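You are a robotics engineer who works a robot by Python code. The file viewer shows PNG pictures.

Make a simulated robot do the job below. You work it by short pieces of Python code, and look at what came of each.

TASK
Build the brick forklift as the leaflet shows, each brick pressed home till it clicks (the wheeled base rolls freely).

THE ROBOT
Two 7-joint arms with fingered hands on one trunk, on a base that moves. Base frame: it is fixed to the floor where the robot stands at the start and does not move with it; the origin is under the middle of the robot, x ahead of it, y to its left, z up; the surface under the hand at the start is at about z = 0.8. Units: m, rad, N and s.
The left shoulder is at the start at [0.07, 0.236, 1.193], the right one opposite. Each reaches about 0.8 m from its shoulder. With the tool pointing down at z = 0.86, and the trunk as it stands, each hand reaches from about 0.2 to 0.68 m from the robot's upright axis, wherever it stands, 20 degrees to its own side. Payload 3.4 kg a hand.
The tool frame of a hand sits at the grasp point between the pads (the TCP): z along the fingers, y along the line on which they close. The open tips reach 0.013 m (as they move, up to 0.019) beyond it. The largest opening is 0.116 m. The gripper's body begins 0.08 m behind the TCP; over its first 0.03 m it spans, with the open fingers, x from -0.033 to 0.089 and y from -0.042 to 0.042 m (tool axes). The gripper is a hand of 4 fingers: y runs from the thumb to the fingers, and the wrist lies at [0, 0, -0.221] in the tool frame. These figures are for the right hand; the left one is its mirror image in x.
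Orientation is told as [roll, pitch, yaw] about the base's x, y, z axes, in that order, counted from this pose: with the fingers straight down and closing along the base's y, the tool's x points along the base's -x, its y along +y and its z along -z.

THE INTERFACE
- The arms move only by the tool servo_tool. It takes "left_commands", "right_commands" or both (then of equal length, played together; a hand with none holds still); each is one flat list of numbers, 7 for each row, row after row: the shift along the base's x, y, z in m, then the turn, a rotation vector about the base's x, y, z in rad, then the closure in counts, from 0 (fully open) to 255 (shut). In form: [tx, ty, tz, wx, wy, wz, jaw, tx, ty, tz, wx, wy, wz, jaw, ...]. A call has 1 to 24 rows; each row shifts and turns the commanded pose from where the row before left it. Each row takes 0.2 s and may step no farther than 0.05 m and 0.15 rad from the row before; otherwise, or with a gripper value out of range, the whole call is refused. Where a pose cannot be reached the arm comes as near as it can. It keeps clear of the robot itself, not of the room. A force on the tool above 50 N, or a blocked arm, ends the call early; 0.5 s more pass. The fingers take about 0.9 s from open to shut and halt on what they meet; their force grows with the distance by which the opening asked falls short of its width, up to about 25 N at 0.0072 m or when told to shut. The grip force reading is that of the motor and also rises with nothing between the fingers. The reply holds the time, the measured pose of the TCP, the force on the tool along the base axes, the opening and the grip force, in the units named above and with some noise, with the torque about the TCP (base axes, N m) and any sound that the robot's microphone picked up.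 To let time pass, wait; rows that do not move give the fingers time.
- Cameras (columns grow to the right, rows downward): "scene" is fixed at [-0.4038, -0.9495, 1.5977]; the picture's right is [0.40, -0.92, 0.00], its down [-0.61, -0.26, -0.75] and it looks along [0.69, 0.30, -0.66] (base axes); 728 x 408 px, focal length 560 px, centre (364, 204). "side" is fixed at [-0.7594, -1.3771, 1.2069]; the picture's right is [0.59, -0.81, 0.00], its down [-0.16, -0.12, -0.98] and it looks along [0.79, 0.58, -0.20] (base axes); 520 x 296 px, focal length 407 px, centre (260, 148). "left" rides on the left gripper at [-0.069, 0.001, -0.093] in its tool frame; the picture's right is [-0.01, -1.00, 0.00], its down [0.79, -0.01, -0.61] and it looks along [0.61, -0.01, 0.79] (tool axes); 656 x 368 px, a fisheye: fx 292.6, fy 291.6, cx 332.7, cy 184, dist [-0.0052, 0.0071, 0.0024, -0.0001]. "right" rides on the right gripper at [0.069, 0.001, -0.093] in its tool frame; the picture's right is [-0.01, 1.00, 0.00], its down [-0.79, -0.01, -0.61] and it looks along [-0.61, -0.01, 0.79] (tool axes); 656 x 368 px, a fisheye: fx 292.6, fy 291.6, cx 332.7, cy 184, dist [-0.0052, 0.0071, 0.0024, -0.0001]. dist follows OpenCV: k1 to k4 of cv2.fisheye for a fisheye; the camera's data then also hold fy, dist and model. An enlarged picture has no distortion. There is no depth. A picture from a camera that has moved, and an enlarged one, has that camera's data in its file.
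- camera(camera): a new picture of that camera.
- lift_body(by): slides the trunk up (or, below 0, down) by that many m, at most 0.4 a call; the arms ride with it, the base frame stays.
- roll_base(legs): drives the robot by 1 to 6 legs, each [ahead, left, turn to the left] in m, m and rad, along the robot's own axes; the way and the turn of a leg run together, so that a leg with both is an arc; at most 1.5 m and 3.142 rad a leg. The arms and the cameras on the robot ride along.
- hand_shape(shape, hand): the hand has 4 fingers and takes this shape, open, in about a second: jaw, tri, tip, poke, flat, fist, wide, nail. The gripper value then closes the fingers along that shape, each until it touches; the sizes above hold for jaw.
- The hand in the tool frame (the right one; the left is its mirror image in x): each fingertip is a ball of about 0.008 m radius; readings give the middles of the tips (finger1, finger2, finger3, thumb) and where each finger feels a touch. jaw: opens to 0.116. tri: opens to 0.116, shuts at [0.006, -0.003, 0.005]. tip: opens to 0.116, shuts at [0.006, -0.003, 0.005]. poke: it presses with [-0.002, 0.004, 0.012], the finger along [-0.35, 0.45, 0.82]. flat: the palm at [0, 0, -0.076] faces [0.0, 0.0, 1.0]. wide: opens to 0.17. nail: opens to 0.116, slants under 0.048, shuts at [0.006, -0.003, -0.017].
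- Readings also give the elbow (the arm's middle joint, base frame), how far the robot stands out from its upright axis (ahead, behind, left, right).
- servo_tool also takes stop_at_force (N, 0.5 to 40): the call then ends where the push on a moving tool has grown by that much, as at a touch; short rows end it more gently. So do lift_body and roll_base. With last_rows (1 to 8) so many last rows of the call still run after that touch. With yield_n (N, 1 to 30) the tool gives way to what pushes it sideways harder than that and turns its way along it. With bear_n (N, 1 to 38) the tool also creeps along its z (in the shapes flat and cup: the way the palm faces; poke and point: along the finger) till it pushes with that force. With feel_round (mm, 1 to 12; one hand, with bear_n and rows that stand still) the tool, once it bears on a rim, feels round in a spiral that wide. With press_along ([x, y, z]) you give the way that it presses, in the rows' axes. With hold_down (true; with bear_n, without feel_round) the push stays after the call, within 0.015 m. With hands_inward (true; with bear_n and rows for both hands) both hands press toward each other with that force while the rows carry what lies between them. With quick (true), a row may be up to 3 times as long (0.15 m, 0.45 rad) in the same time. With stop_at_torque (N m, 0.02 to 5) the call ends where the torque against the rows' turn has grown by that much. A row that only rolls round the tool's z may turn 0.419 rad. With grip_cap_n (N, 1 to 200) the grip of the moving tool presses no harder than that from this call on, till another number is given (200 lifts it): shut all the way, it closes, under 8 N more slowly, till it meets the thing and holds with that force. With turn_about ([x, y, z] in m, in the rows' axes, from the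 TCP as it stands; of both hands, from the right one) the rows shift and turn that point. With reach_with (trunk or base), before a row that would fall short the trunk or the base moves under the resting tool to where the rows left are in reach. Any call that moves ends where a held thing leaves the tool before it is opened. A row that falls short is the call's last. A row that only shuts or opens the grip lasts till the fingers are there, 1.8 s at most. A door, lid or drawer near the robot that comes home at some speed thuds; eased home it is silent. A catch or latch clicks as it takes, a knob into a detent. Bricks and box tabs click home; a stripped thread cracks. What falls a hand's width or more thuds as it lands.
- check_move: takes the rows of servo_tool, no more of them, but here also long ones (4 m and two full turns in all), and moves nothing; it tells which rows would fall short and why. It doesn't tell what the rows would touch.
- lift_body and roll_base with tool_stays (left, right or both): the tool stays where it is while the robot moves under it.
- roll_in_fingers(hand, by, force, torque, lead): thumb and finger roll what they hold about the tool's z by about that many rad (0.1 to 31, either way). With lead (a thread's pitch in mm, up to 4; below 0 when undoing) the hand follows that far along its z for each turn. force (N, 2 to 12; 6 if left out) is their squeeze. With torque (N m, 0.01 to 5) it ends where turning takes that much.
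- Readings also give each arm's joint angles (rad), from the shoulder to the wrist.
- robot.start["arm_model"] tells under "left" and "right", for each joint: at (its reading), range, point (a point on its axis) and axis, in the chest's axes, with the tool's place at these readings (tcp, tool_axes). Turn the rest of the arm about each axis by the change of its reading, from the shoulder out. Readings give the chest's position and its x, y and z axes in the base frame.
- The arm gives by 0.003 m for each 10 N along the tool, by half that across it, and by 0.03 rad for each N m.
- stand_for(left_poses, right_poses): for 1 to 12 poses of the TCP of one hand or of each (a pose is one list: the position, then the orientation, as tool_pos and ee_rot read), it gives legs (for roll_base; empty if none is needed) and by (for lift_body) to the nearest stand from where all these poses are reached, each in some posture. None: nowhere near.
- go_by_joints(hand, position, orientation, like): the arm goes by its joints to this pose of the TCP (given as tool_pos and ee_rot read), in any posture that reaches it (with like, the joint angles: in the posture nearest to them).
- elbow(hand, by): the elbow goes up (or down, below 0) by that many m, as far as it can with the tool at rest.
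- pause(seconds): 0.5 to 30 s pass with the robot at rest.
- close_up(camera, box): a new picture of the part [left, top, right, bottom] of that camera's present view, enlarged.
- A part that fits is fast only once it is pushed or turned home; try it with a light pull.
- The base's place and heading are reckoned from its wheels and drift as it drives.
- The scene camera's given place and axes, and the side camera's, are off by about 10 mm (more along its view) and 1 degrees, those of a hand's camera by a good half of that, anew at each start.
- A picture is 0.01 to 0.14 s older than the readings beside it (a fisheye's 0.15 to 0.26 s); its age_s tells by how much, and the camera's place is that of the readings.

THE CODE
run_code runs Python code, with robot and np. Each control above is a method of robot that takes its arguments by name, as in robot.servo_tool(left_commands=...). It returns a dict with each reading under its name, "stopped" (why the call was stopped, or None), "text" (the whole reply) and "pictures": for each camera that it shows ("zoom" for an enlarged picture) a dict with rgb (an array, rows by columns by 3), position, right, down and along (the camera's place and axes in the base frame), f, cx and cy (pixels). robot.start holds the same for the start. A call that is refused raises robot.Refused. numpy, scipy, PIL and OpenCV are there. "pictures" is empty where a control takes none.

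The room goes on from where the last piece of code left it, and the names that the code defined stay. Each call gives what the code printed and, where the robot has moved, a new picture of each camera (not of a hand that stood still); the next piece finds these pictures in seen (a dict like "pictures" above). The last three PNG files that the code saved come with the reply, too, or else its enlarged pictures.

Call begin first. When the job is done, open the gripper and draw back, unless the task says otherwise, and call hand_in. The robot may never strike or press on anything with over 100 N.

Request:
begin()

```text
The code runs in /workdir/runs/start0.
t: 0.0
left_tool_pos: [0.4102, -0.0353, 1.0542]
left_ee_rot: [0.001, 0.0, 0.0]
left_wrist_force: [0.4, 0.0, -0.3]
left_moment: [-0.03, 0.01, -0.02]
left_gripper_width: 0.1159
left_finger_force: 0.1
left_shape: jaw
left_fingertips: [[-0.0189, 0.0662, 0.0044], [0.0198, 0.0658, 0.006], [0.0196, -0.0661, 0.0047], [-0.019, -0.0653, 0.0047]]
left_joint angles: [1.635, 0.183, -1.389, 1.621, -1.499, 1.761, -0.12]
left_elbow: [0.3436, 0.2557, 1.2173]
right_tool_pos: [0.3056, -0.3628, 1.0927]
right_ee_rot: [0.001, 0.002, 0.001]
right_wrist_force: [0.3, 0.7, 0.0]
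right_moment: [0.01, 0.01, -0.02]
right_gripper_width: 0.1159
right_finger_force: 0.1
right_shape: jaw
right_fingertips: [[0.019, 0.0661, 0.0045], [-0.0189, 0.0654, 0.0056], [-0.0192, -0.066, 0.005], [0.0196, -0.0667, 0.0048]]
right_joint angles: [0.761, 1.908, -0.408, 2.292, -1.138, 1.684, 2.126]
right_elbow: [0.033, -0.4981, 1.2696]
trunk travel left (down, up): [-0.7, 0.24]
robot x, y, heading: [0.0004, -0.0012, 0.002]
stands out: [0.505, 0.263, 0.315, 0.573]
chest position: [0.0026, -0.0023, 1.1942]
chest axes: [[1.0, 0.0, -0.002], [0.0, 1.0, 0.0015], [0.002, -0.0015, 1.0]]
at 0 s; pictures: scene, right, left, side
```

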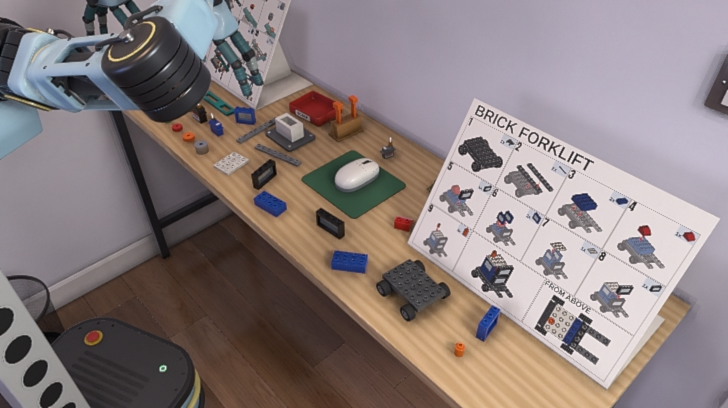

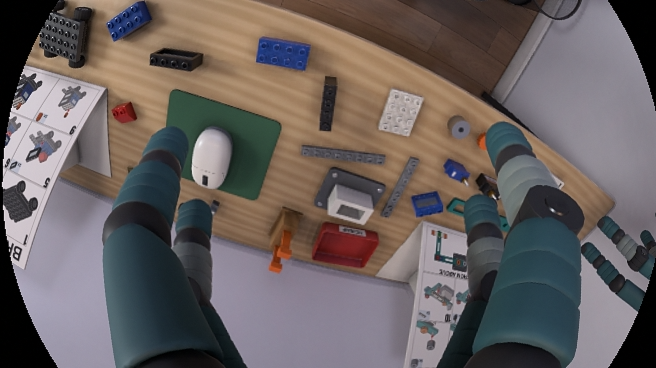

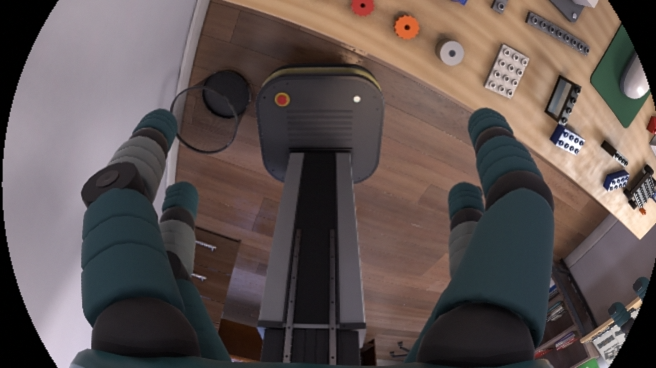

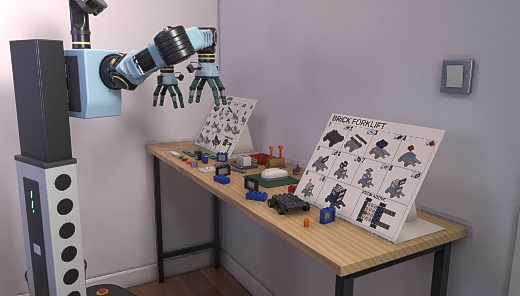

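```python
from PIL import Image
import cv2, json
def save(p,name):
    Image.fromarray(np.asarray(p['rgb']).astype(np.uint8)).save(name)
print(robot.start.keys())
for k,v in robot.start['pictures'].items():
    print(k,{a:(b if a!='rgb' else b.shape) for a,b in v.items()})
r=robot.close_up(camera='scene',box=[400,90,728,400]); z=r['pictures']['zoom']; print(z['rgb'].shape); save(z,'a.png')
r=robot.close_up(camera='scene',box=[150,70,420,240]); save(r['pictures']['zoom'],'b.png')
r=robot.close_up(camera='scene',box=[290,190,530,380]); save(r['pictures']['zoom'],'c.png')
print(r['text'])
print(robot.start['arm_model'])
```

```text
dict_keys(['stopped', 'text', 't', 'left_tool_pos', 'left_ee_rot', 'left_wrist_force', 'left_moment', 'left_gripper_width', 'left_finger_force', 'left_shape', 'left_fingertips', 'left_joint angles', 'left_elbow', 'right_tool_pos', 'right_ee_rot', 'right_wrist_force', 'right_moment', 'right_gripper_width', 'right_finger_force', 'right_shape', 'right_fingertips', 'right_joint angles', 'right_elbow', 'trunk travel left (down, up)', 'robot x, y, heading', 'stands out', 'chest position', 'chest axes', 'pictures', 'arm_model'])
scene {'position': array([-0.4038, -0.9495,  1.5977]), 'right': array([ 0.3996, -0.9167,  0.    ]), 'down': array([-0.6066, -0.2644, -0.7497]), 'along': array([ 0.6873,  0.2996, -0.6617]), 'f': 560.5, 'cx': 364.0, 'cy': 204.0, 'age_s': 0.1, 'rgb': (408, 728, 3)}
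right {'position': array([ 0.2348, -0.3624,  1.185 ]), 'right': array([ 0.008,  1.   , -0.   ]), 'down': array([ 0.7953, -0.0064,  0.6062]), 'along': array([ 0.6062, -0.005 , -0.7954]), 'f': 292.6, 'cx': 332.7, 'cy': 184.0, 'fy': 291.6, 'dist': array([-0.0052,  0.0071,  0.0024, -0.0001]), 'model': 'fisheye', 'age_s': 0.238, 'rgb': (368, 656, 3)}
left {'position': array([ 0.4793, -0.0351,  1.147 ]), 'right': array([ 9.1e-03, -1.0e+00, -4.0e-04]), 'down': array([-0.7957, -0.0075,  0.6057]), 'along': array([-0.6057, -0.0052, -0.7957]), 'f': 292.6, 'cx': 332.7, 'cy': 184.0, 'fy': 291.6, 'dist': array([-0.0052,  0.0071,  0.0024, -0.0001]), 'model': 'fisheye', 'age_s': 0.189, 'rgb': (368, 656, 3)}
side {'position': array([-0.7594, -1.3771,  1.2069]), 'right': array([ 0.588 , -0.8088,  0.    ]), 'down': array([-0.1633, -0.1187, -0.9794]), 'along': array([ 0.7922,  0.5759, -0.2019]), 'f': 406.6, 'cx': 260.0, 'cy': 148.0, 'age_s': 0.048, 'rgb': (296, 520, 3)}
(408, 728, 3)
2.15 times; it has an f, cx and cy of its own
{'left': {'at': [1.6352, 0.18413, -1.38858, 1.62124, -1.49837, 1.76034, -0.1213], 'range': [[-1.15192, 2.96706], [-0.40143, 2.56563], [-2.56563, 2.56563], [0.03491, 2.51327], [-2.86234, 2.86234], [-2.00713, 2.00713], [-3.00197, 3.00197]], 'point': [[0.0676, 0.171, 0.0], [0.0676, 0.2379, -0.0001], [0.1481, 0.2529, 0.0052], [0.3407, 0.2603, 0.0232], [0.3804, 0.1694, 0.0439], [0.4048, -0.0317, 0.0832], [0.405, -0.0318, 0.0282]], 'axis': [[0.0, -1.0, 0.0015], [-0.0663, 0.0015, 0.9978], [-0.9809, -0.1831, -0.0649], [0.0983, -0.1797, -0.9788], [-0.1178, 0.9745, -0.1907], [0.9927, 0.1207, 0.0037], [-0.0039, 0.0018, 1.0]], 'slides': [False, False, False, False, False, False, False], 'tcp': [0.4056, -0.0321, -0.1382], 'tool_axes': [[-1.0, 0.0002, -0.0039], [0.0002, 1.0, -0.0018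], [0.0039, -0.0018, -1.0]]}, 'right': {'at': [0.76096, 1.90764, -0.40911, 2.29127, -1.13778, 1.68389, 2.12511], 'range': [[-1.15192, 2.96706], [-0.40143, 2.56563], [-2.56563, 2.56563], [0.03491, 2.51327], [-2.86234, 2.86234], [-2.00713, 2.00713], [-3.00197, 3.00197]], 'point': [[0.0676, -0.1674, 0.0005], [0.0676, -0.2343, 0.0006], [0.0488, -0.3117, 0.0203], [0.0315, -0.4961, 0.0767], [0.126, -0.468, 0.0998], [0.3002, -0.3599, 0.1234], [0.3004, -0.36, 0.0684]], 'axis': [[0.0, -1.0, 0.0015], [-0.7227, -0.001, -0.6911], [-0.2284, -0.9434, 0.2403], [-0.3109, 0.3046, 0.9003], [0.844, 0.524, 0.1142], [-0.5271, 0.8498, -0.0035], [0.003, -0.0023, -1.0]], 'slides': [False, False, False, False, False, False, False], 'tcp': [0.3009, -0.3604, -0.098], 'tool_axes': [[-1.0, -0.0009, -0.003], [-0.0009, 1.0, -0.0023], [0.003, -0.0023, -1.0]]}}
at 0 s; pictures: a.png, b.png, c.png
```

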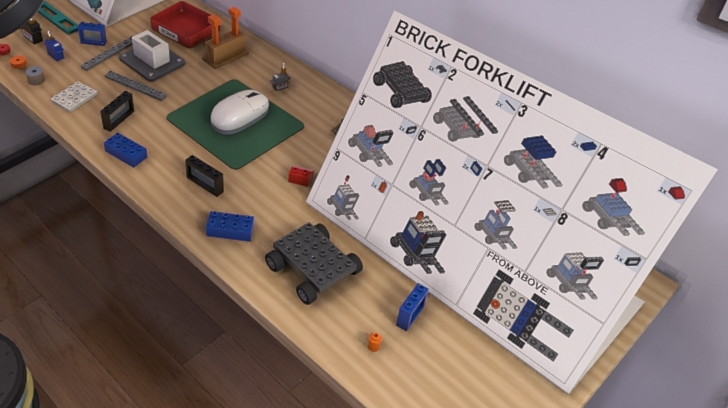

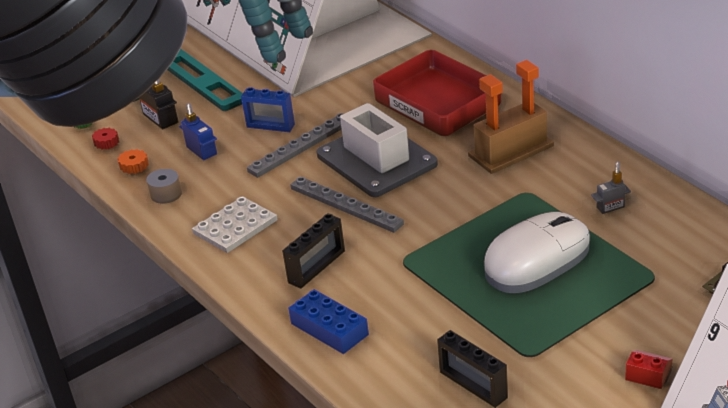

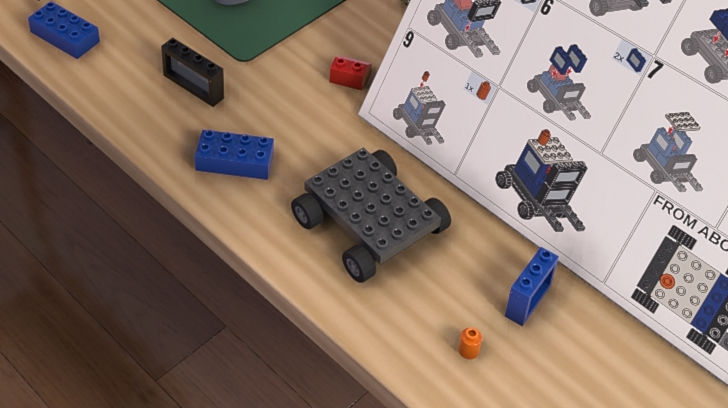

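```python
def zoom(cam,box,name=None):
    r=robot.close_up(camera=cam,box=[int(b) for b in box]); z=r['pictures']['zoom']
    if name: save(z,name)
    return z
def zc(cam,cx,cy,w,name=None):
    W,H={'scene':(728,408),'side':(520,296)}.get(cam,(656,368))
    h=w*H/W
    l=min(max(cx-w/2,0),W-w); t=min(max(cy-h/2,0),H-h)
    return zoom(cam,[round(l),round(t),round(l+w),round(t+h)],name)
def mont(ims,cols,name):
    ims=[np.asarray(i['rgb'] if isinstance(i,dict) else i).astype(np.uint8) for i in ims]
    h=max(i.shape[0] for i in ims); w=max(i.shape[1] for i in ims)
    rows=(len(ims)+cols-1)//cols
    M=np.zeros((rows*h,cols*w,3),np.uint8)
    for k,i in enumerate(ims):
        M[(k//cols)*h:(k//cols)*h+i.shape[0],(k%cols)*w:(k%cols)*w+i.shape[1]]=i
    Image.fromarray(M).save(name)
cs=[(483,150),(533,178),(586,208),(650,243),(460,197),(505,226),(556,258),(615,293),(440,239),(495,272),(572,325)]
zs=[zc('scene',x,y,120) for x,y in cs]
mont(zs[:4],2,'a.png'); mont(zs[4:8],2,'b.png'); mont(zs[8:]+[zc('scene',572,325,160)],2,'c.png')
```

```text
at 0 s; pictures: a.png, b.png, c.png
```

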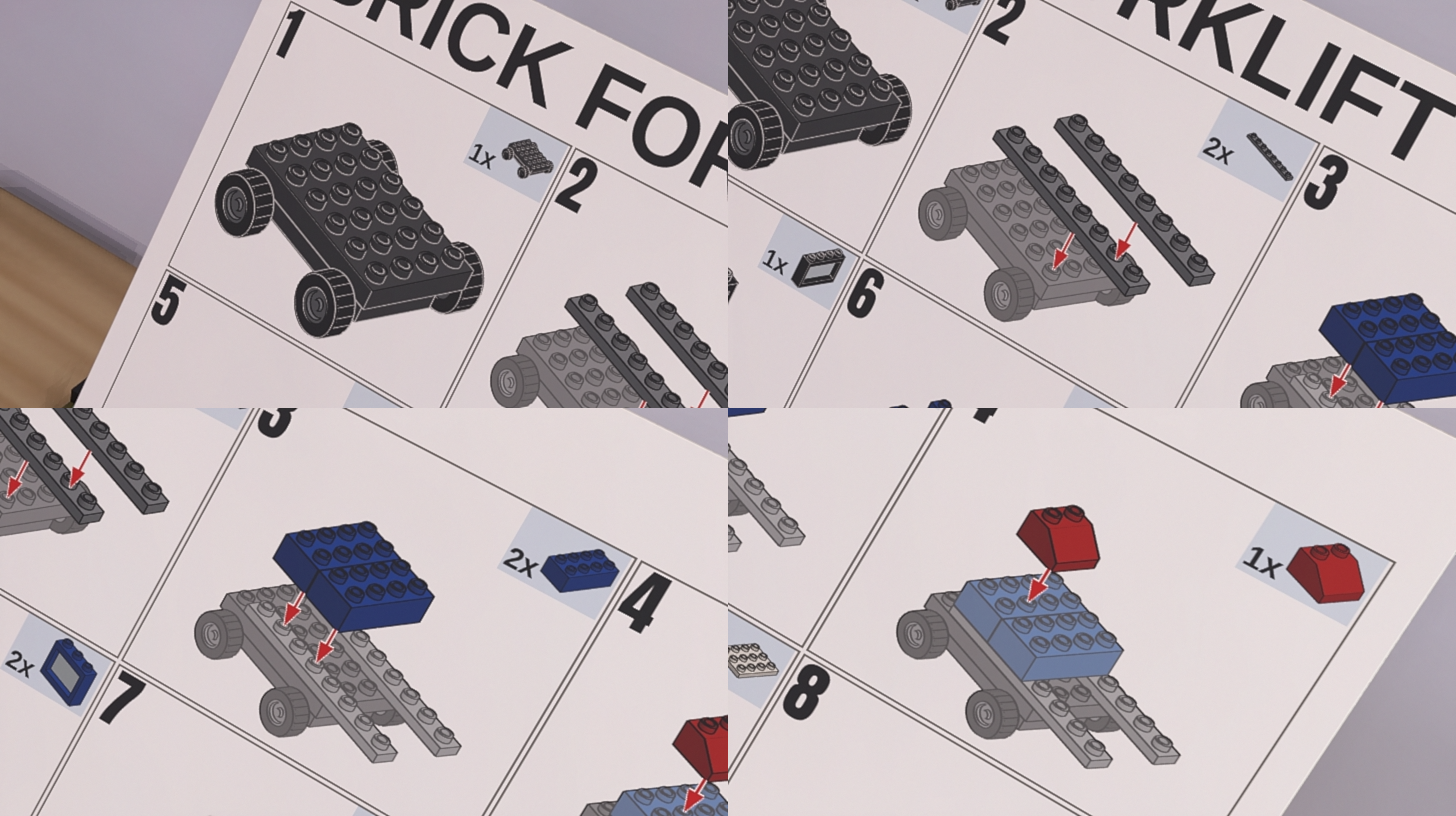

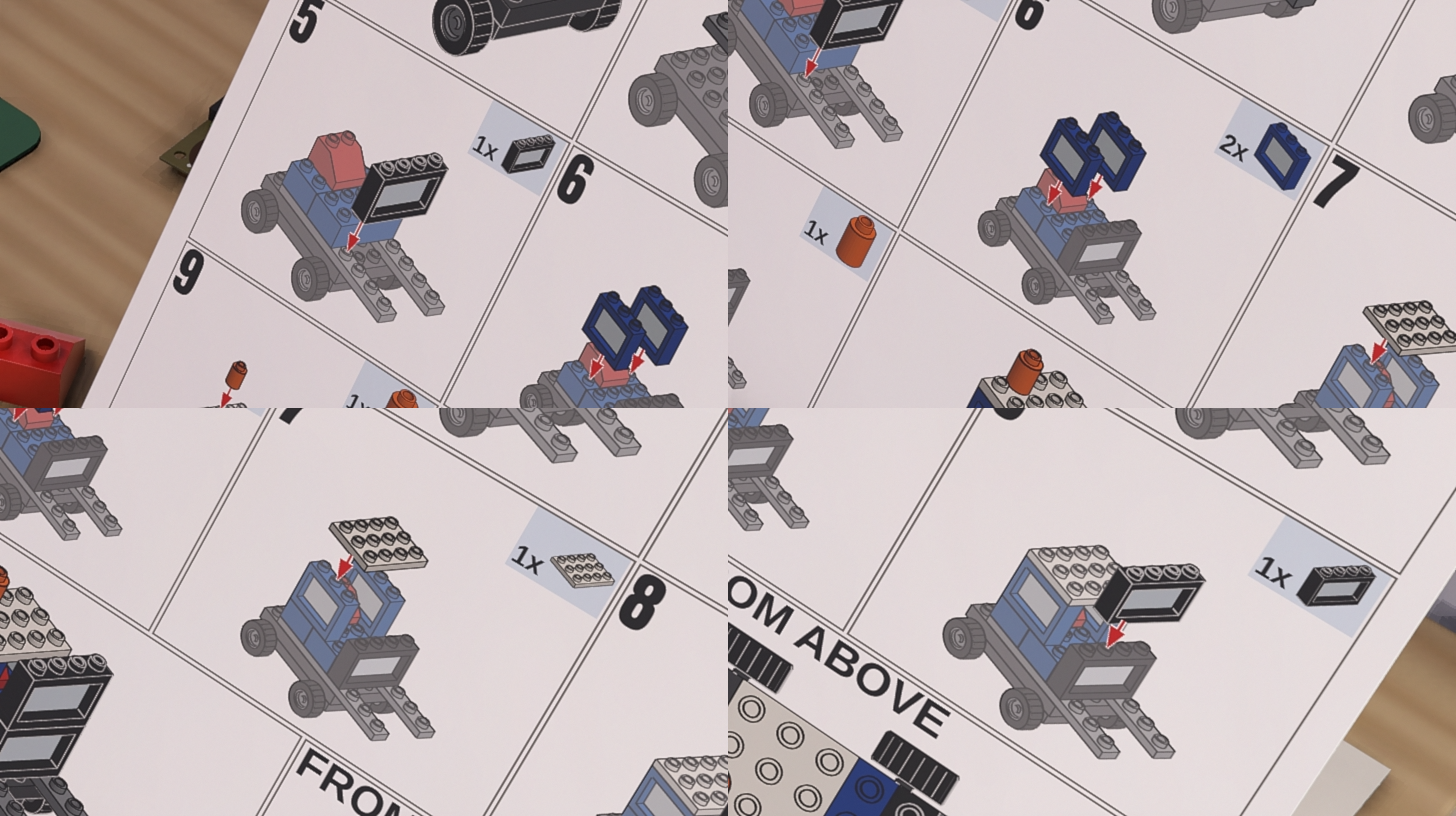

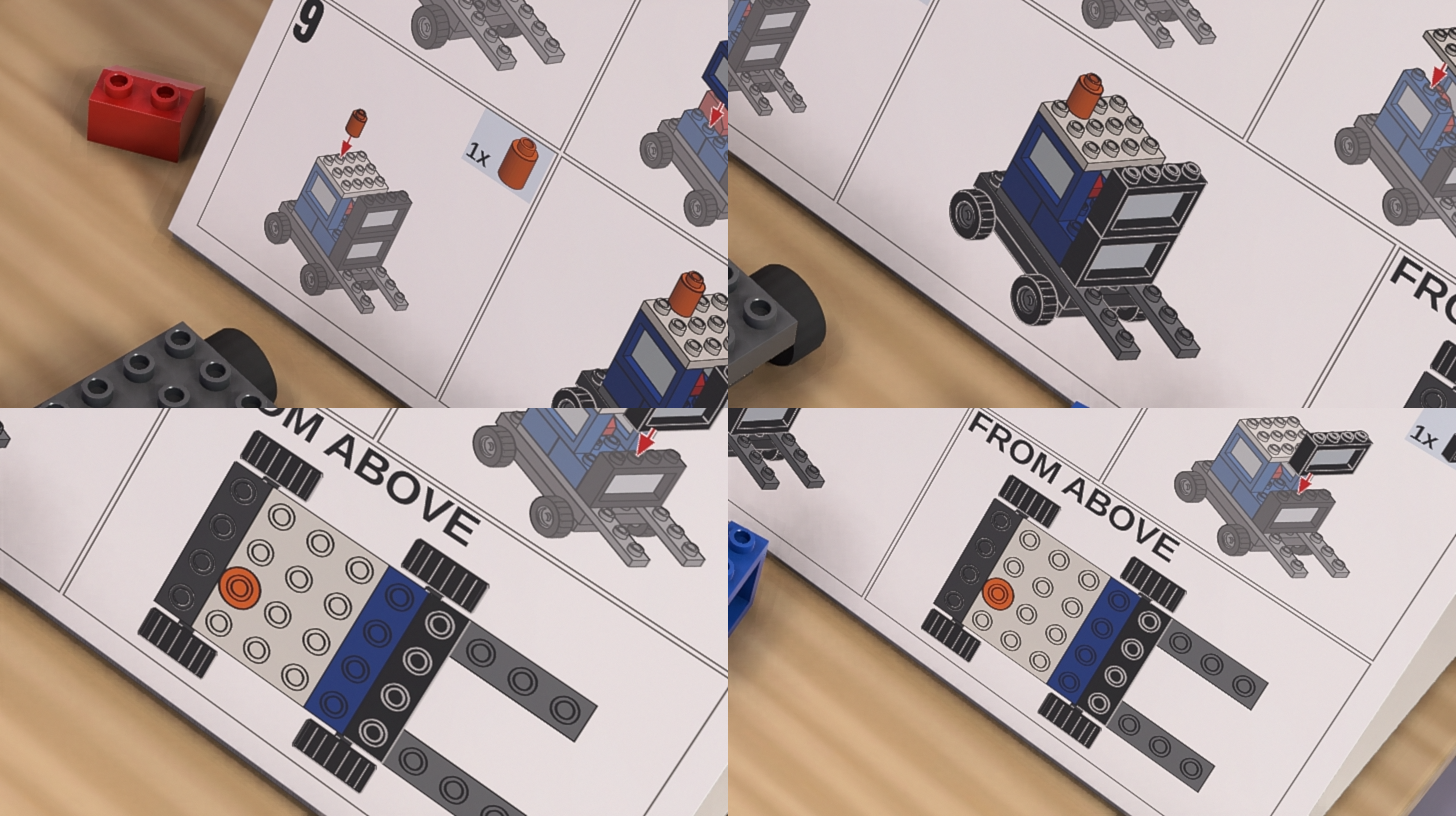

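```python
import time
from scipy.spatial.transform import Rotation as Rot
np.set_printoptions(precision=4,suppress=True,linewidth=160)
def ray(p,u,v):
    fx=p['f']; fy=p.get('fy',fx)
    x=(u-p['cx'])/fx; y=(v-p['cy'])/fy
    if p.get('model')=='fisheye':
        td=np.hypot(x,y); th=td; k=p['dist']
        for _ in range(10): th=td/(1+k[0]*th**2+k[1]*th**4+k[2]*th**6+k[3]*th**8)
        s=np.sin(th)/max(td,1e-9); d=np.array([x*s,y*s,np.cos(th)])
    else: d=np.array([x,y,1.]); d/=np.linalg.norm(d)
    return d[0]*p['right']+d[1]*p['down']+d[2]*p['along']
def onz(p,u,v,z):
    d=ray(p,u,v); return p['position']+d*(z-p['position'][2])/d[2]
def tri(obs):
    A=np.zeros((3,3)); b=np.zeros(3)
    for p,u,v in obs:
        d=ray(p,u,v); M=np.eye(3)-np.outer(d,d); A+=M; b+=M@p['position']
    X=np.linalg.solve(A,b)
    return X,[np.linalg.norm(np.cross(X-p['position'],ray(p,u,v))) for p,u,v in obs]
S=robot.start['pictures']
for n,(a,b) in dict(white=((231,162),(401,111)),blue1=((270,199),(283,51)),blue2=((349,258),(128,19)),red=((402,220),(123,110)),grey=((201,143),(459,128))).items():
    print(n,tri([(S['scene'],*a),(S['right'],*b)]))
for n,(u,v,z) in dict(base=(413,283,.83),fork1=(277,155,.806),fork2=(256,131,.806),blue1=(270,200,.82),blue2=(349,258,.82),red=(403,221,.82),bk1=(264,166,.838),bk2=(330,216,.838),bw1=(245,110,.838),bw2=(488,315,.838),white=(231,162,.806),orange=(460,346,.82),
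   e1=(463,407,.8),e2=(165,137,.8),e3=(690,305,.8),e4=(300,78,.8),L1=(408,244,.8),L2=(608,389,.8),mouse=(357,175,.83)).items():
    print(n,onz(S['scene'],u,v,z))
z=zc('side',235,150,130,'a.png')
z=zc('right',380,150,220,'b.png')
z=zc('scene',650,243,70,'c.png')
```

```text
white (array([ 0.3808, -0.2816,  0.8483]), [np.float64(0.005845989584797494), np.float64(0.0058461777883224405)])
blue1 (array([ 0.305 , -0.4247,  0.8482]), [np.float64(0.007333415657156242), np.float64(0.007333862349080392)])
blue2 (array([ 0.2316, -0.6365,  0.8347]), [np.float64(0.0067302949299901625), np.float64(0.006730492205078387)])
red (array([ 0.3659, -0.6907,  0.8327]), [np.float64(0.008216583546691685), np.float64(0.008216723008411798)])
grey (array([ 0.384 , -0.2104,  0.8791]), [np.float64(0.0025063121484810726), np.float64(0.0025063136841529054)])
base [ 0.2332 -0.7672  0.83  ]
fork1 [ 0.497 -0.332  0.806]
fork2 [ 0.5637 -0.2327  0.806 ]
blue1 [ 0.3363 -0.4101  0.82  ]
blue2 [ 0.2512 -0.633   0.82  ]
red [ 0.3878 -0.6907  0.82  ]
bk1 [ 0.4134 -0.3512  0.838 ]
bk2 [ 0.3249 -0.5577  0.838 ]
bw1 [ 0.5943 -0.1861  0.838 ]
bw2 [ 0.2109 -0.9078  0.838 ]
white [ 0.4303 -0.2475  0.806 ]
orange [ 0.146  -0.8805  0.82  ]
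e1 [ 0.0562 -0.9137  0.8   ]
e2 [ 0.4578 -0.0339  0.8   ]
e3 [ 0.4075 -1.231   0.8   ]
e4 [ 0.8547 -0.1994  0.8   ]
L1 [ 0.3495 -0.7166  0.8   ]
L2 [ 0.1762 -1.1133  0.8   ]
mouse [ 0.4758 -0.5493  0.83  ]
at 0 s; pictures: a.png, b.png, c.png
```

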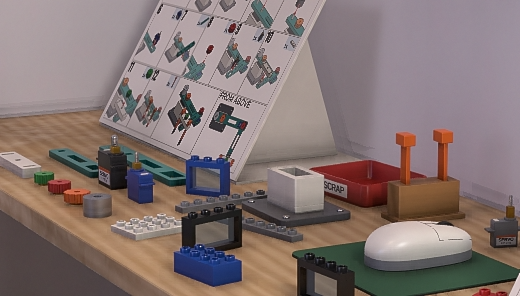

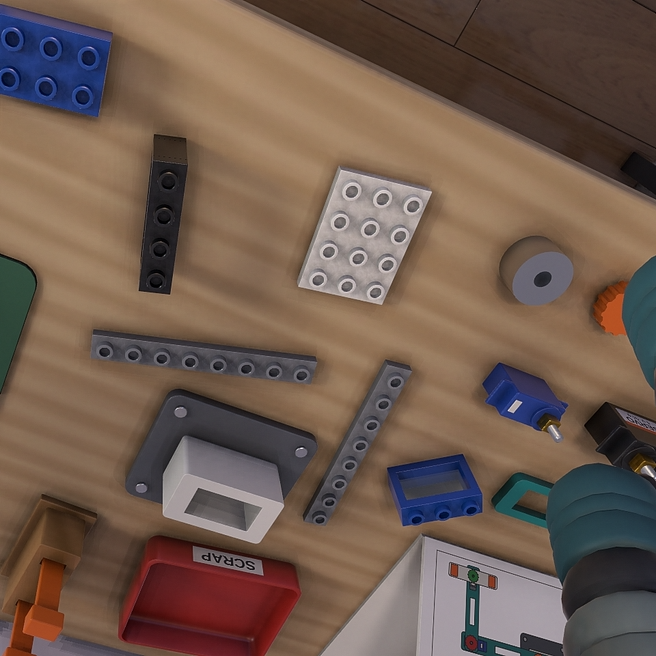

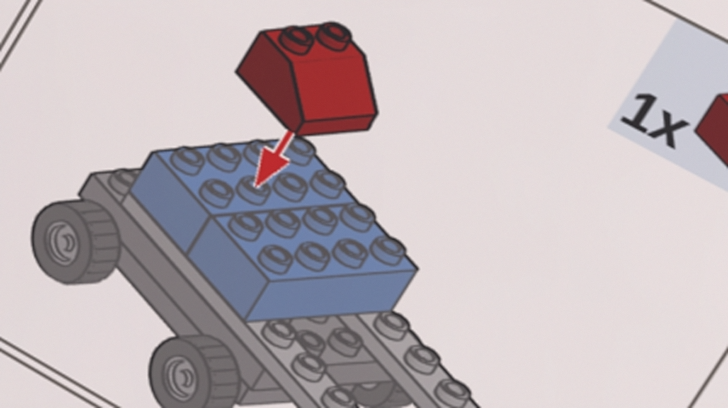

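```python
for n,(a,b) in dict(LT1=((474,99),(331,113)),LT2=((719,217),(445,130)),LB1=((408,244),(293,196)),LB2=((608,389),(394,243)),orange=((460,348),(306,222)),bw2=((488,320),(327,214)),base=((413,283),(289,201))).items():
    print(n,tri([(S['scene'],*a),(S['side'],*b)]))
last=None
def R_(r):
    global last
    last=r; return r
def still(h,jaw,n=1,**kw):
    return R_(robot.servo_tool(**{h+'_commands':[0,0,0,0,0,0,jaw]*n},**kw))
ims=[]
for sh in ['tri','tip','nail']:
    r=robot.hand_shape(shape=sh,hand='right')
    print(sh)
    for j in [0,64,128,160,190,220,255]:
        r=still('right',j,2)
        print(j,r['right_gripper_width'],r['right_finger_force'],np.array(r['right_fingertips']).round(4).tolist())
        if j in(128,190): ims.append(r['pictures']['right'] if 'right' in r['pictures'] else robot.camera(camera='right')['pictures']['right'])
print(r['text']); print(r['pictures'].keys())
mont(ims,2,'a.png')
z=zc('side',175,70,130,'b.png')
```

```text
LT1 (array([ 0.5112, -0.765 ,  1.0479]), [np.float64(0.01002219150356744), np.float64(0.010022190009412912)])
LT2 (array([ 0.327 , -1.1687,  1.0529]), [np.float64(0.011096584548951259), np.float64(0.011096636893178762)])
LB1 (array([ 0.3659, -0.7047,  0.7756]), [np.float64(0.0074034722226784516), np.float64(0.007403603364238509)])
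LB2 (array([ 0.1772, -1.1075,  0.7879]), [np.float64(0.00976349241475365), np.float64(0.009763861054552498)])
orange (array([ 0.1564, -0.8737,  0.7914]), [np.float64(0.007391681737435909), np.float64(0.007391981420709587)])
bw2 (array([ 0.2241, -0.9025,  0.8003]), [np.float64(0.00803092506034285), np.float64(0.008031179526118497)])
base (array([ 0.2544, -0.7562,  0.7989]), [np.float64(0.005477401619267712), np.float64(0.0054775679864399116)])
tri
0 0.1159 0.0 [[0.019, 0.0661, 0.0045], [-0.0189, 0.0654, 0.0056], [-0.0192, -0.066, 0.005], [0.0196, -0.0667, 0.0048]]
64 0.0855 0.1 [[0.0191, 0.0508, 0.0037], [-0.0191, 0.0499, 0.0049], [-0.0192, -0.0521, 0.0037], [0.0193, -0.0528, 0.0045]]
128 0.0568 0.1 [[0.0193, 0.0355, 0.005], [-0.0186, 0.0364, 0.005], [-0.019, -0.0362, 0.0044], [0.0191, -0.0364, 0.0051]]
160 0.0415 0.1 [[0.0191, 0.0291, 0.0051], [-0.0193, 0.0286, 0.0046], [-0.0192, -0.0298, 0.0052], [0.0187, -0.0299, 0.0054]]
190 0.0286 0.1 [[0.0181, 0.022, 0.0046], [-0.0185, 0.0223, 0.005], [-0.0197, -0.0223, 0.0051], [0.0195, -0.0234, 0.0052]]
220 0.0157 0.1 [[0.0192, 0.0149, 0.0047], [-0.0181, 0.0147, 0.0049], [-0.0192, -0.015, 0.0052], [0.0186, -0.0158, 0.0052]]
255 0.0 24.9 [[0.0199, 0.0048, 0.0041], [-0.0193, 0.0051, 0.0045], [-0.019, -0.0046, 0.0039], [0.0187, -0.004, 0.0016]]
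tip
0 0.1146 0.1 [[0.0191, 0.0651, 0.0054], [-0.0194, 0.0656, 0.0048], [-0.0185, -0.066, 0.0049], [0.0195, -0.0659, 0.0042]]
64 0.0862 0.0 [[0.0196, 0.0515, 0.004], [-0.0194, 0.051, 0.0048], [-0.0187, -0.0514, 0.0053], [0.0189, -0.0511, 0.0049]]
128 0.057 0.0 [[0.0193, 0.0368, 0.0037], [-0.0191, 0.0358, 0.0045], [-0.0185, -0.0362, 0.005], [0.0187, -0.0374, 0.0038]]
160 0.0426 0.0 [[0.0189, 0.0301, 0.0053], [-0.0201, 0.0292, 0.0048], [-0.0184, -0.0288, 0.0045], [0.0189, -0.0299, 0.0054]]
190 0.028 0.0 [[0.0184, 0.0224, 0.0042], [-0.0188, 0.0224, 0.005], [-0.0189, -0.0224, 0.0049], [0.0189, -0.0218, 0.0043]]
220 0.0157 0.0 [[0.0189, 0.0141, 0.0036], [-0.0191, 0.0131, 0.0039], [-0.0188, -0.0129, 0.0042], [0.0188, -0.0147, 0.0046]]
255 0.0001 24.6 [[0.0195, 0.0063, 0.0037], [-0.0187, 0.005, 0.0048], [-0.0187, -0.0051, 0.0041], [0.0188, -0.003, 0.0041]]
nail
0 0.1162 0.2 [[0.0196, 0.066, 0.0048], [-0.0192, 0.0656, 0.0053], [-0.0193, -0.0654, 0.0057], [0.0197, -0.0666, 0.0049]]
64 0.0875 0.1 [[0.0193, 0.0508, 0.0054], [-0.019, 0.0513, 0.0056], [-0.019, -0.051, 0.0056], [0.019, -0.0513, 0.0048]]
128 0.0585 0.1 [[0.0191, 0.0348, -0.0071], [-0.019, 0.035, -0.0069], [-0.0182, -0.0343, -0.0069], [0.0192, -0.0359, -0.0068]]
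160 0.0427 0.0 [[0.0183, 0.0273, -0.015], [-0.0189, 0.0264, -0.0146], [-0.0186, -0.0276, -0.015], [0.0192, -0.0275, -0.0157]]
190 0.0288 0.0 [[0.0185, 0.0219, -0.0182], [-0.0192, 0.0217, -0.0169], [-0.0193, -0.0219, -0.018], [0.0189, -0.0227, -0.0173]]
220 0.0153 0.2 [[0.0183, 0.0122, -0.0202], [-0.019, 0.0116, -0.0193], [-0.0184, -0.0124, -0.0202], [0.0184, -0.0144, -0.0201]]
255 0.0 25.0 [[0.0188, 0.0044, -0.0178], [-0.0189, 0.0053, -0.0182], [-0.0188, -0.005, -0.0178], [0.0185, -0.0053, -0.0179]]
t: 29.8
left_tool_pos: [0.4104, -0.0351, 1.0541]
left_ee_rot: [0.001, 0.002, 0.0]
left_wrist_force: [0.4, 0.2, 0.9]
left_mean force: [0.08, -0.26, -0.2]
left_moment: [-0.03, 0.01, 0.0]
left_gripper_width: 0.1159
left_finger_force: 0.1
left_shape: jaw
left_fingertips: [[-0.0189, 0.0662, 0.0044], [0.0198, 0.0658, 0.006], [0.0196, -0.0661, 0.0047], [-0.019, -0.0653, 0.0047]]
left_joint angles: [1.635, 0.183, -1.389, 1.62, -1.497, 1.761, -0.122]
left_elbow: [0.3436, 0.2557, 1.2173]
right_tool_pos: [0.3047, -0.3614, 1.0933]
right_ee_rot: [0.003, 0.002, 0.001]
right_wrist_force: [0.7, 0.2, 0.0]
right_mean force: [0.04, -0.08, -0.08]
right_moment: [-0.02, -0.02, 0.0]
right_gripper_width: 0.0
right_finger_force: 25.0
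right_shape: nail
right_fingertips: [[0.0188, 0.0044, -0.0178], [-0.0189, 0.0053, -0.0182], [-0.0188, -0.005, -0.0178], [0.0185, -0.0053, -0.0179]]
right_joint angles: [0.763, 1.909, -0.408, 2.295, -1.133, 1.684, 2.128]
right_elbow: [0.0335, -0.4982, 1.2693]
right joints allow a turn about the tool's z of: [1.222, -5.061]
trunk travel left (down, up): [-0.7, 0.24]
robot x, y, heading: [0.0004, -0.0012, 0.002]
stands out: [0.506, 0.263, 0.315, 0.573]
chest position: [0.0026, -0.0023, 1.1942]
chest axes: [[1.0, 0.0, -0.002], [0.0, 1.0, 0.0015], [0.002, -0.0015, 1.0]]
dict_keys([])
at 30 s; pictures: scene, right, side, a.png, b.png
```

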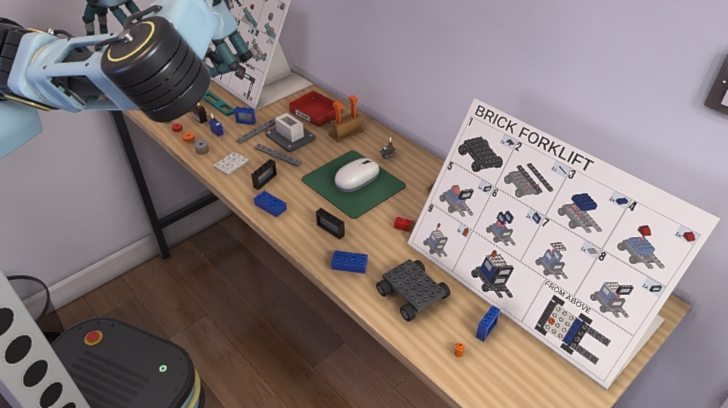

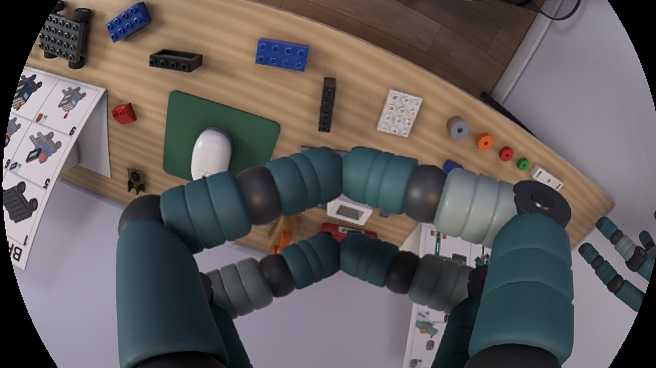

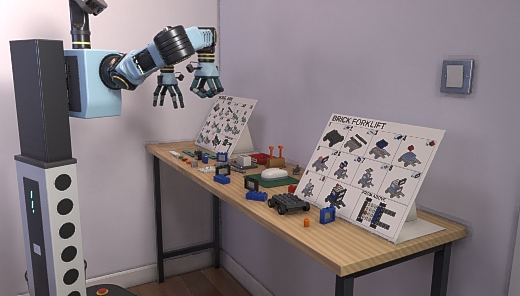

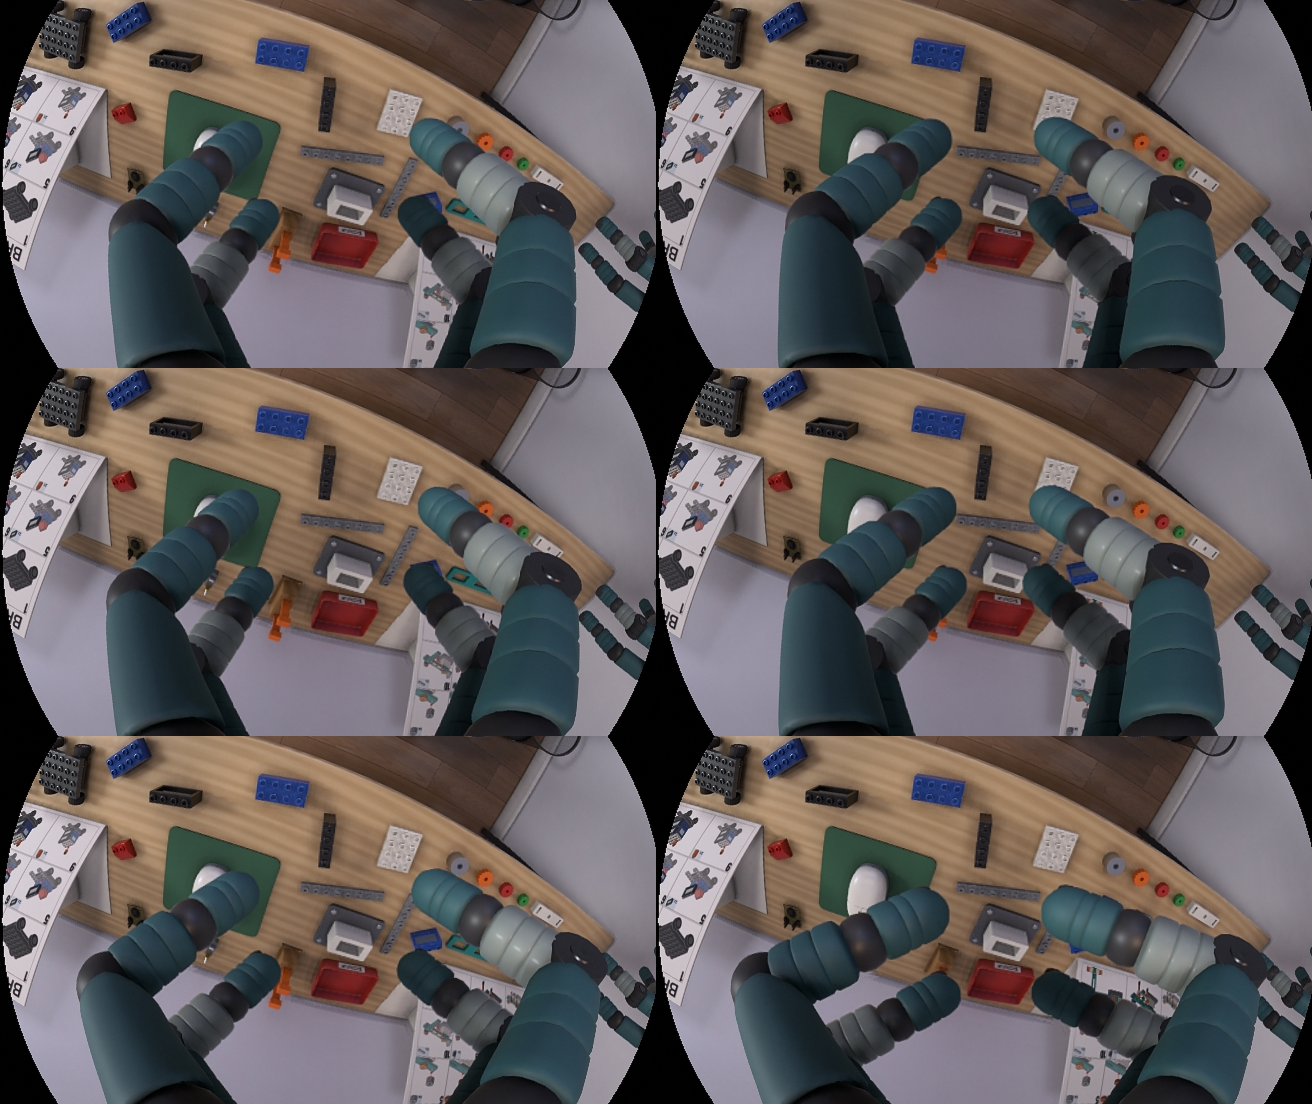

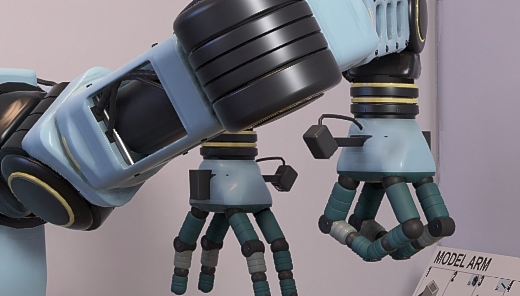

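```python
R0=np.diag([-1.,1,-1])
def rotm(rpy): return Rot.from_euler('xyz',rpy).as_matrix()@R0
def proj(p,X):
    X=np.asarray(X,float); d=X-p['position']
    x=d@p['right']; y=d@p['down']; z=d@p['along']
    if p.get('model')=='fisheye':
        r=np.hypot(x,y); th=np.arctan2(r,z); k=p['dist']
        td=th*(1+k[0]*th**2+k[1]*th**4+k[2]*th**6+k[3]*th**8); s=td/np.maximum(r,1e-12)
        return np.stack([p['cx']+p['f']*x*s,p['cy']+p['fy']*y*s],-1)
    return np.stack([p['cx']+p['f']*x/z,p['cy']+p.get('fy',p['f'])*y/z],-1)
def cam(c): return robot.camera(camera=c)['pictures'][c]
def fingerplane(h='right'):
    p=cam(h); P=np.array(last[h+'_tool_pos']); R=rotm(last[h+'_ee_rot'])
    ys,zs=np.meshgrid(np.arange(-80,80,.25)/1000,np.arange(-70,20,.25)/1000)
    X=P+np.stack([np.full_like(ys,.019 if h=='right' else -.019),ys,zs],-1)@R.T
    uv=proj(p,X).astype(np.float32)
    im=cv2.remap(np.ascontiguousarray(p['rgb']),uv[...,0],uv[...,1],cv2.INTER_LINEAR)
    for a in range(0,640,40): cv2.line(im,(a,0),(a,360),(255,255,0) if a==320 else (200,200,200),1)
    for a in range(0,360,40): cv2.line(im,(0,a),(640,a),(255,255,0) if a==280 else (200,200,200),1)
    return im
ims=[]
still('right',100,2)
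for sh,js in [('jaw',[110,150,185,220,250]),('nail',[150,220])]:
    robot.hand_shape(shape=sh,hand='right')
    for j in js:
        r=still('right',j,3); print(sh,j,r['right_gripper_width'],np.array(r['right_fingertips']).round(4).tolist()); ims.append(fingerplane())
mont(ims,2,'a.png')
ims=[]
for sh in ['poke','fist']:
    r=R_(robot.hand_shape(shape=sh,hand='right')); print(sh,np.array(r['right_fingertips']).round(4).tolist()); ims.append(cam('right')); ims.append(zc('side',205,75,87))
    r=still('right',255,3); print(sh,np.array(r['right_fingertips']).round(4).tolist()); ims.append(cam('right')); ims.append(zc('side',205,75,87))
mont(ims,2,'b.png')
r=R_(robot.hand_shape(shape='jaw',hand='right'))
```

```text
jaw 110 0.0657 [[0.0183, 0.041, 0.0047], [-0.0183, 0.04, 0.0052], [-0.0195, -0.0405, 0.0049], [0.0189, -0.0416, 0.0045]]
jaw 150 0.0481 [[0.0195, 0.0323, 0.0049], [-0.018, 0.0319, 0.0035], [-0.0188, -0.0324, 0.0044], [0.0191, -0.0308, 0.0038]]
jaw 185 0.0298 [[0.0194, 0.0228, 0.0049], [-0.0195, 0.023, 0.0046], [-0.0186, -0.0223, 0.0057], [0.019, -0.0232, 0.0041]]
jaw 220 0.0156 [[0.0185, 0.0149, 0.0037], [-0.0189, 0.0153, 0.0045], [-0.0195, -0.0143, 0.0041], [0.0188, -0.0167, 0.0052]]
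jaw 250 0.0027 [[0.0191, 0.0089, 0.0037], [-0.0188, 0.0087, 0.0044], [-0.0187, -0.0096, 0.0041], [0.0194, -0.0093, 0.005]]
nail 150 0.0476 [[0.0197, 0.0288, -0.0133], [-0.0191, 0.0271, -0.0123], [-0.0193, -0.0287, -0.013], [0.0189, -0.0289, -0.0141]]
nail 220 0.0166 [[0.019, 0.0157, -0.0181], [-0.0194, 0.0157, -0.0181], [-0.0196, -0.0159, -0.0177], [0.0188, -0.0165, -0.0172]]
poke [[0.0194, 0.0114, -0.0179], [-0.019, 0.0125, -0.0172], [-0.0194, -0.0121, -0.0188], [0.003, 0.0035, 0.0054]]
poke [[0.0194, 0.0121, -0.0214], [-0.019, 0.0122, -0.0212], [-0.019, -0.0132, -0.0212], [0.0007, 0.0011, 0.0059]]
fist [[0.019, -0.0138, 0.0026], [-0.0188, 0.0062, 0.0102], [-0.0187, -0.0021, 0.0088], [0.0083, -0.0016, 0.0061]]
fist [[0.019, -0.0138, 0.0026], [-0.0204, 0.0064, -0.0005], [-0.0191, -0.0013, -0.0019], [0.0077, -0.0014, 0.0064]]
at 49 s; pictures: scene, right, side, a.png, b.png
```

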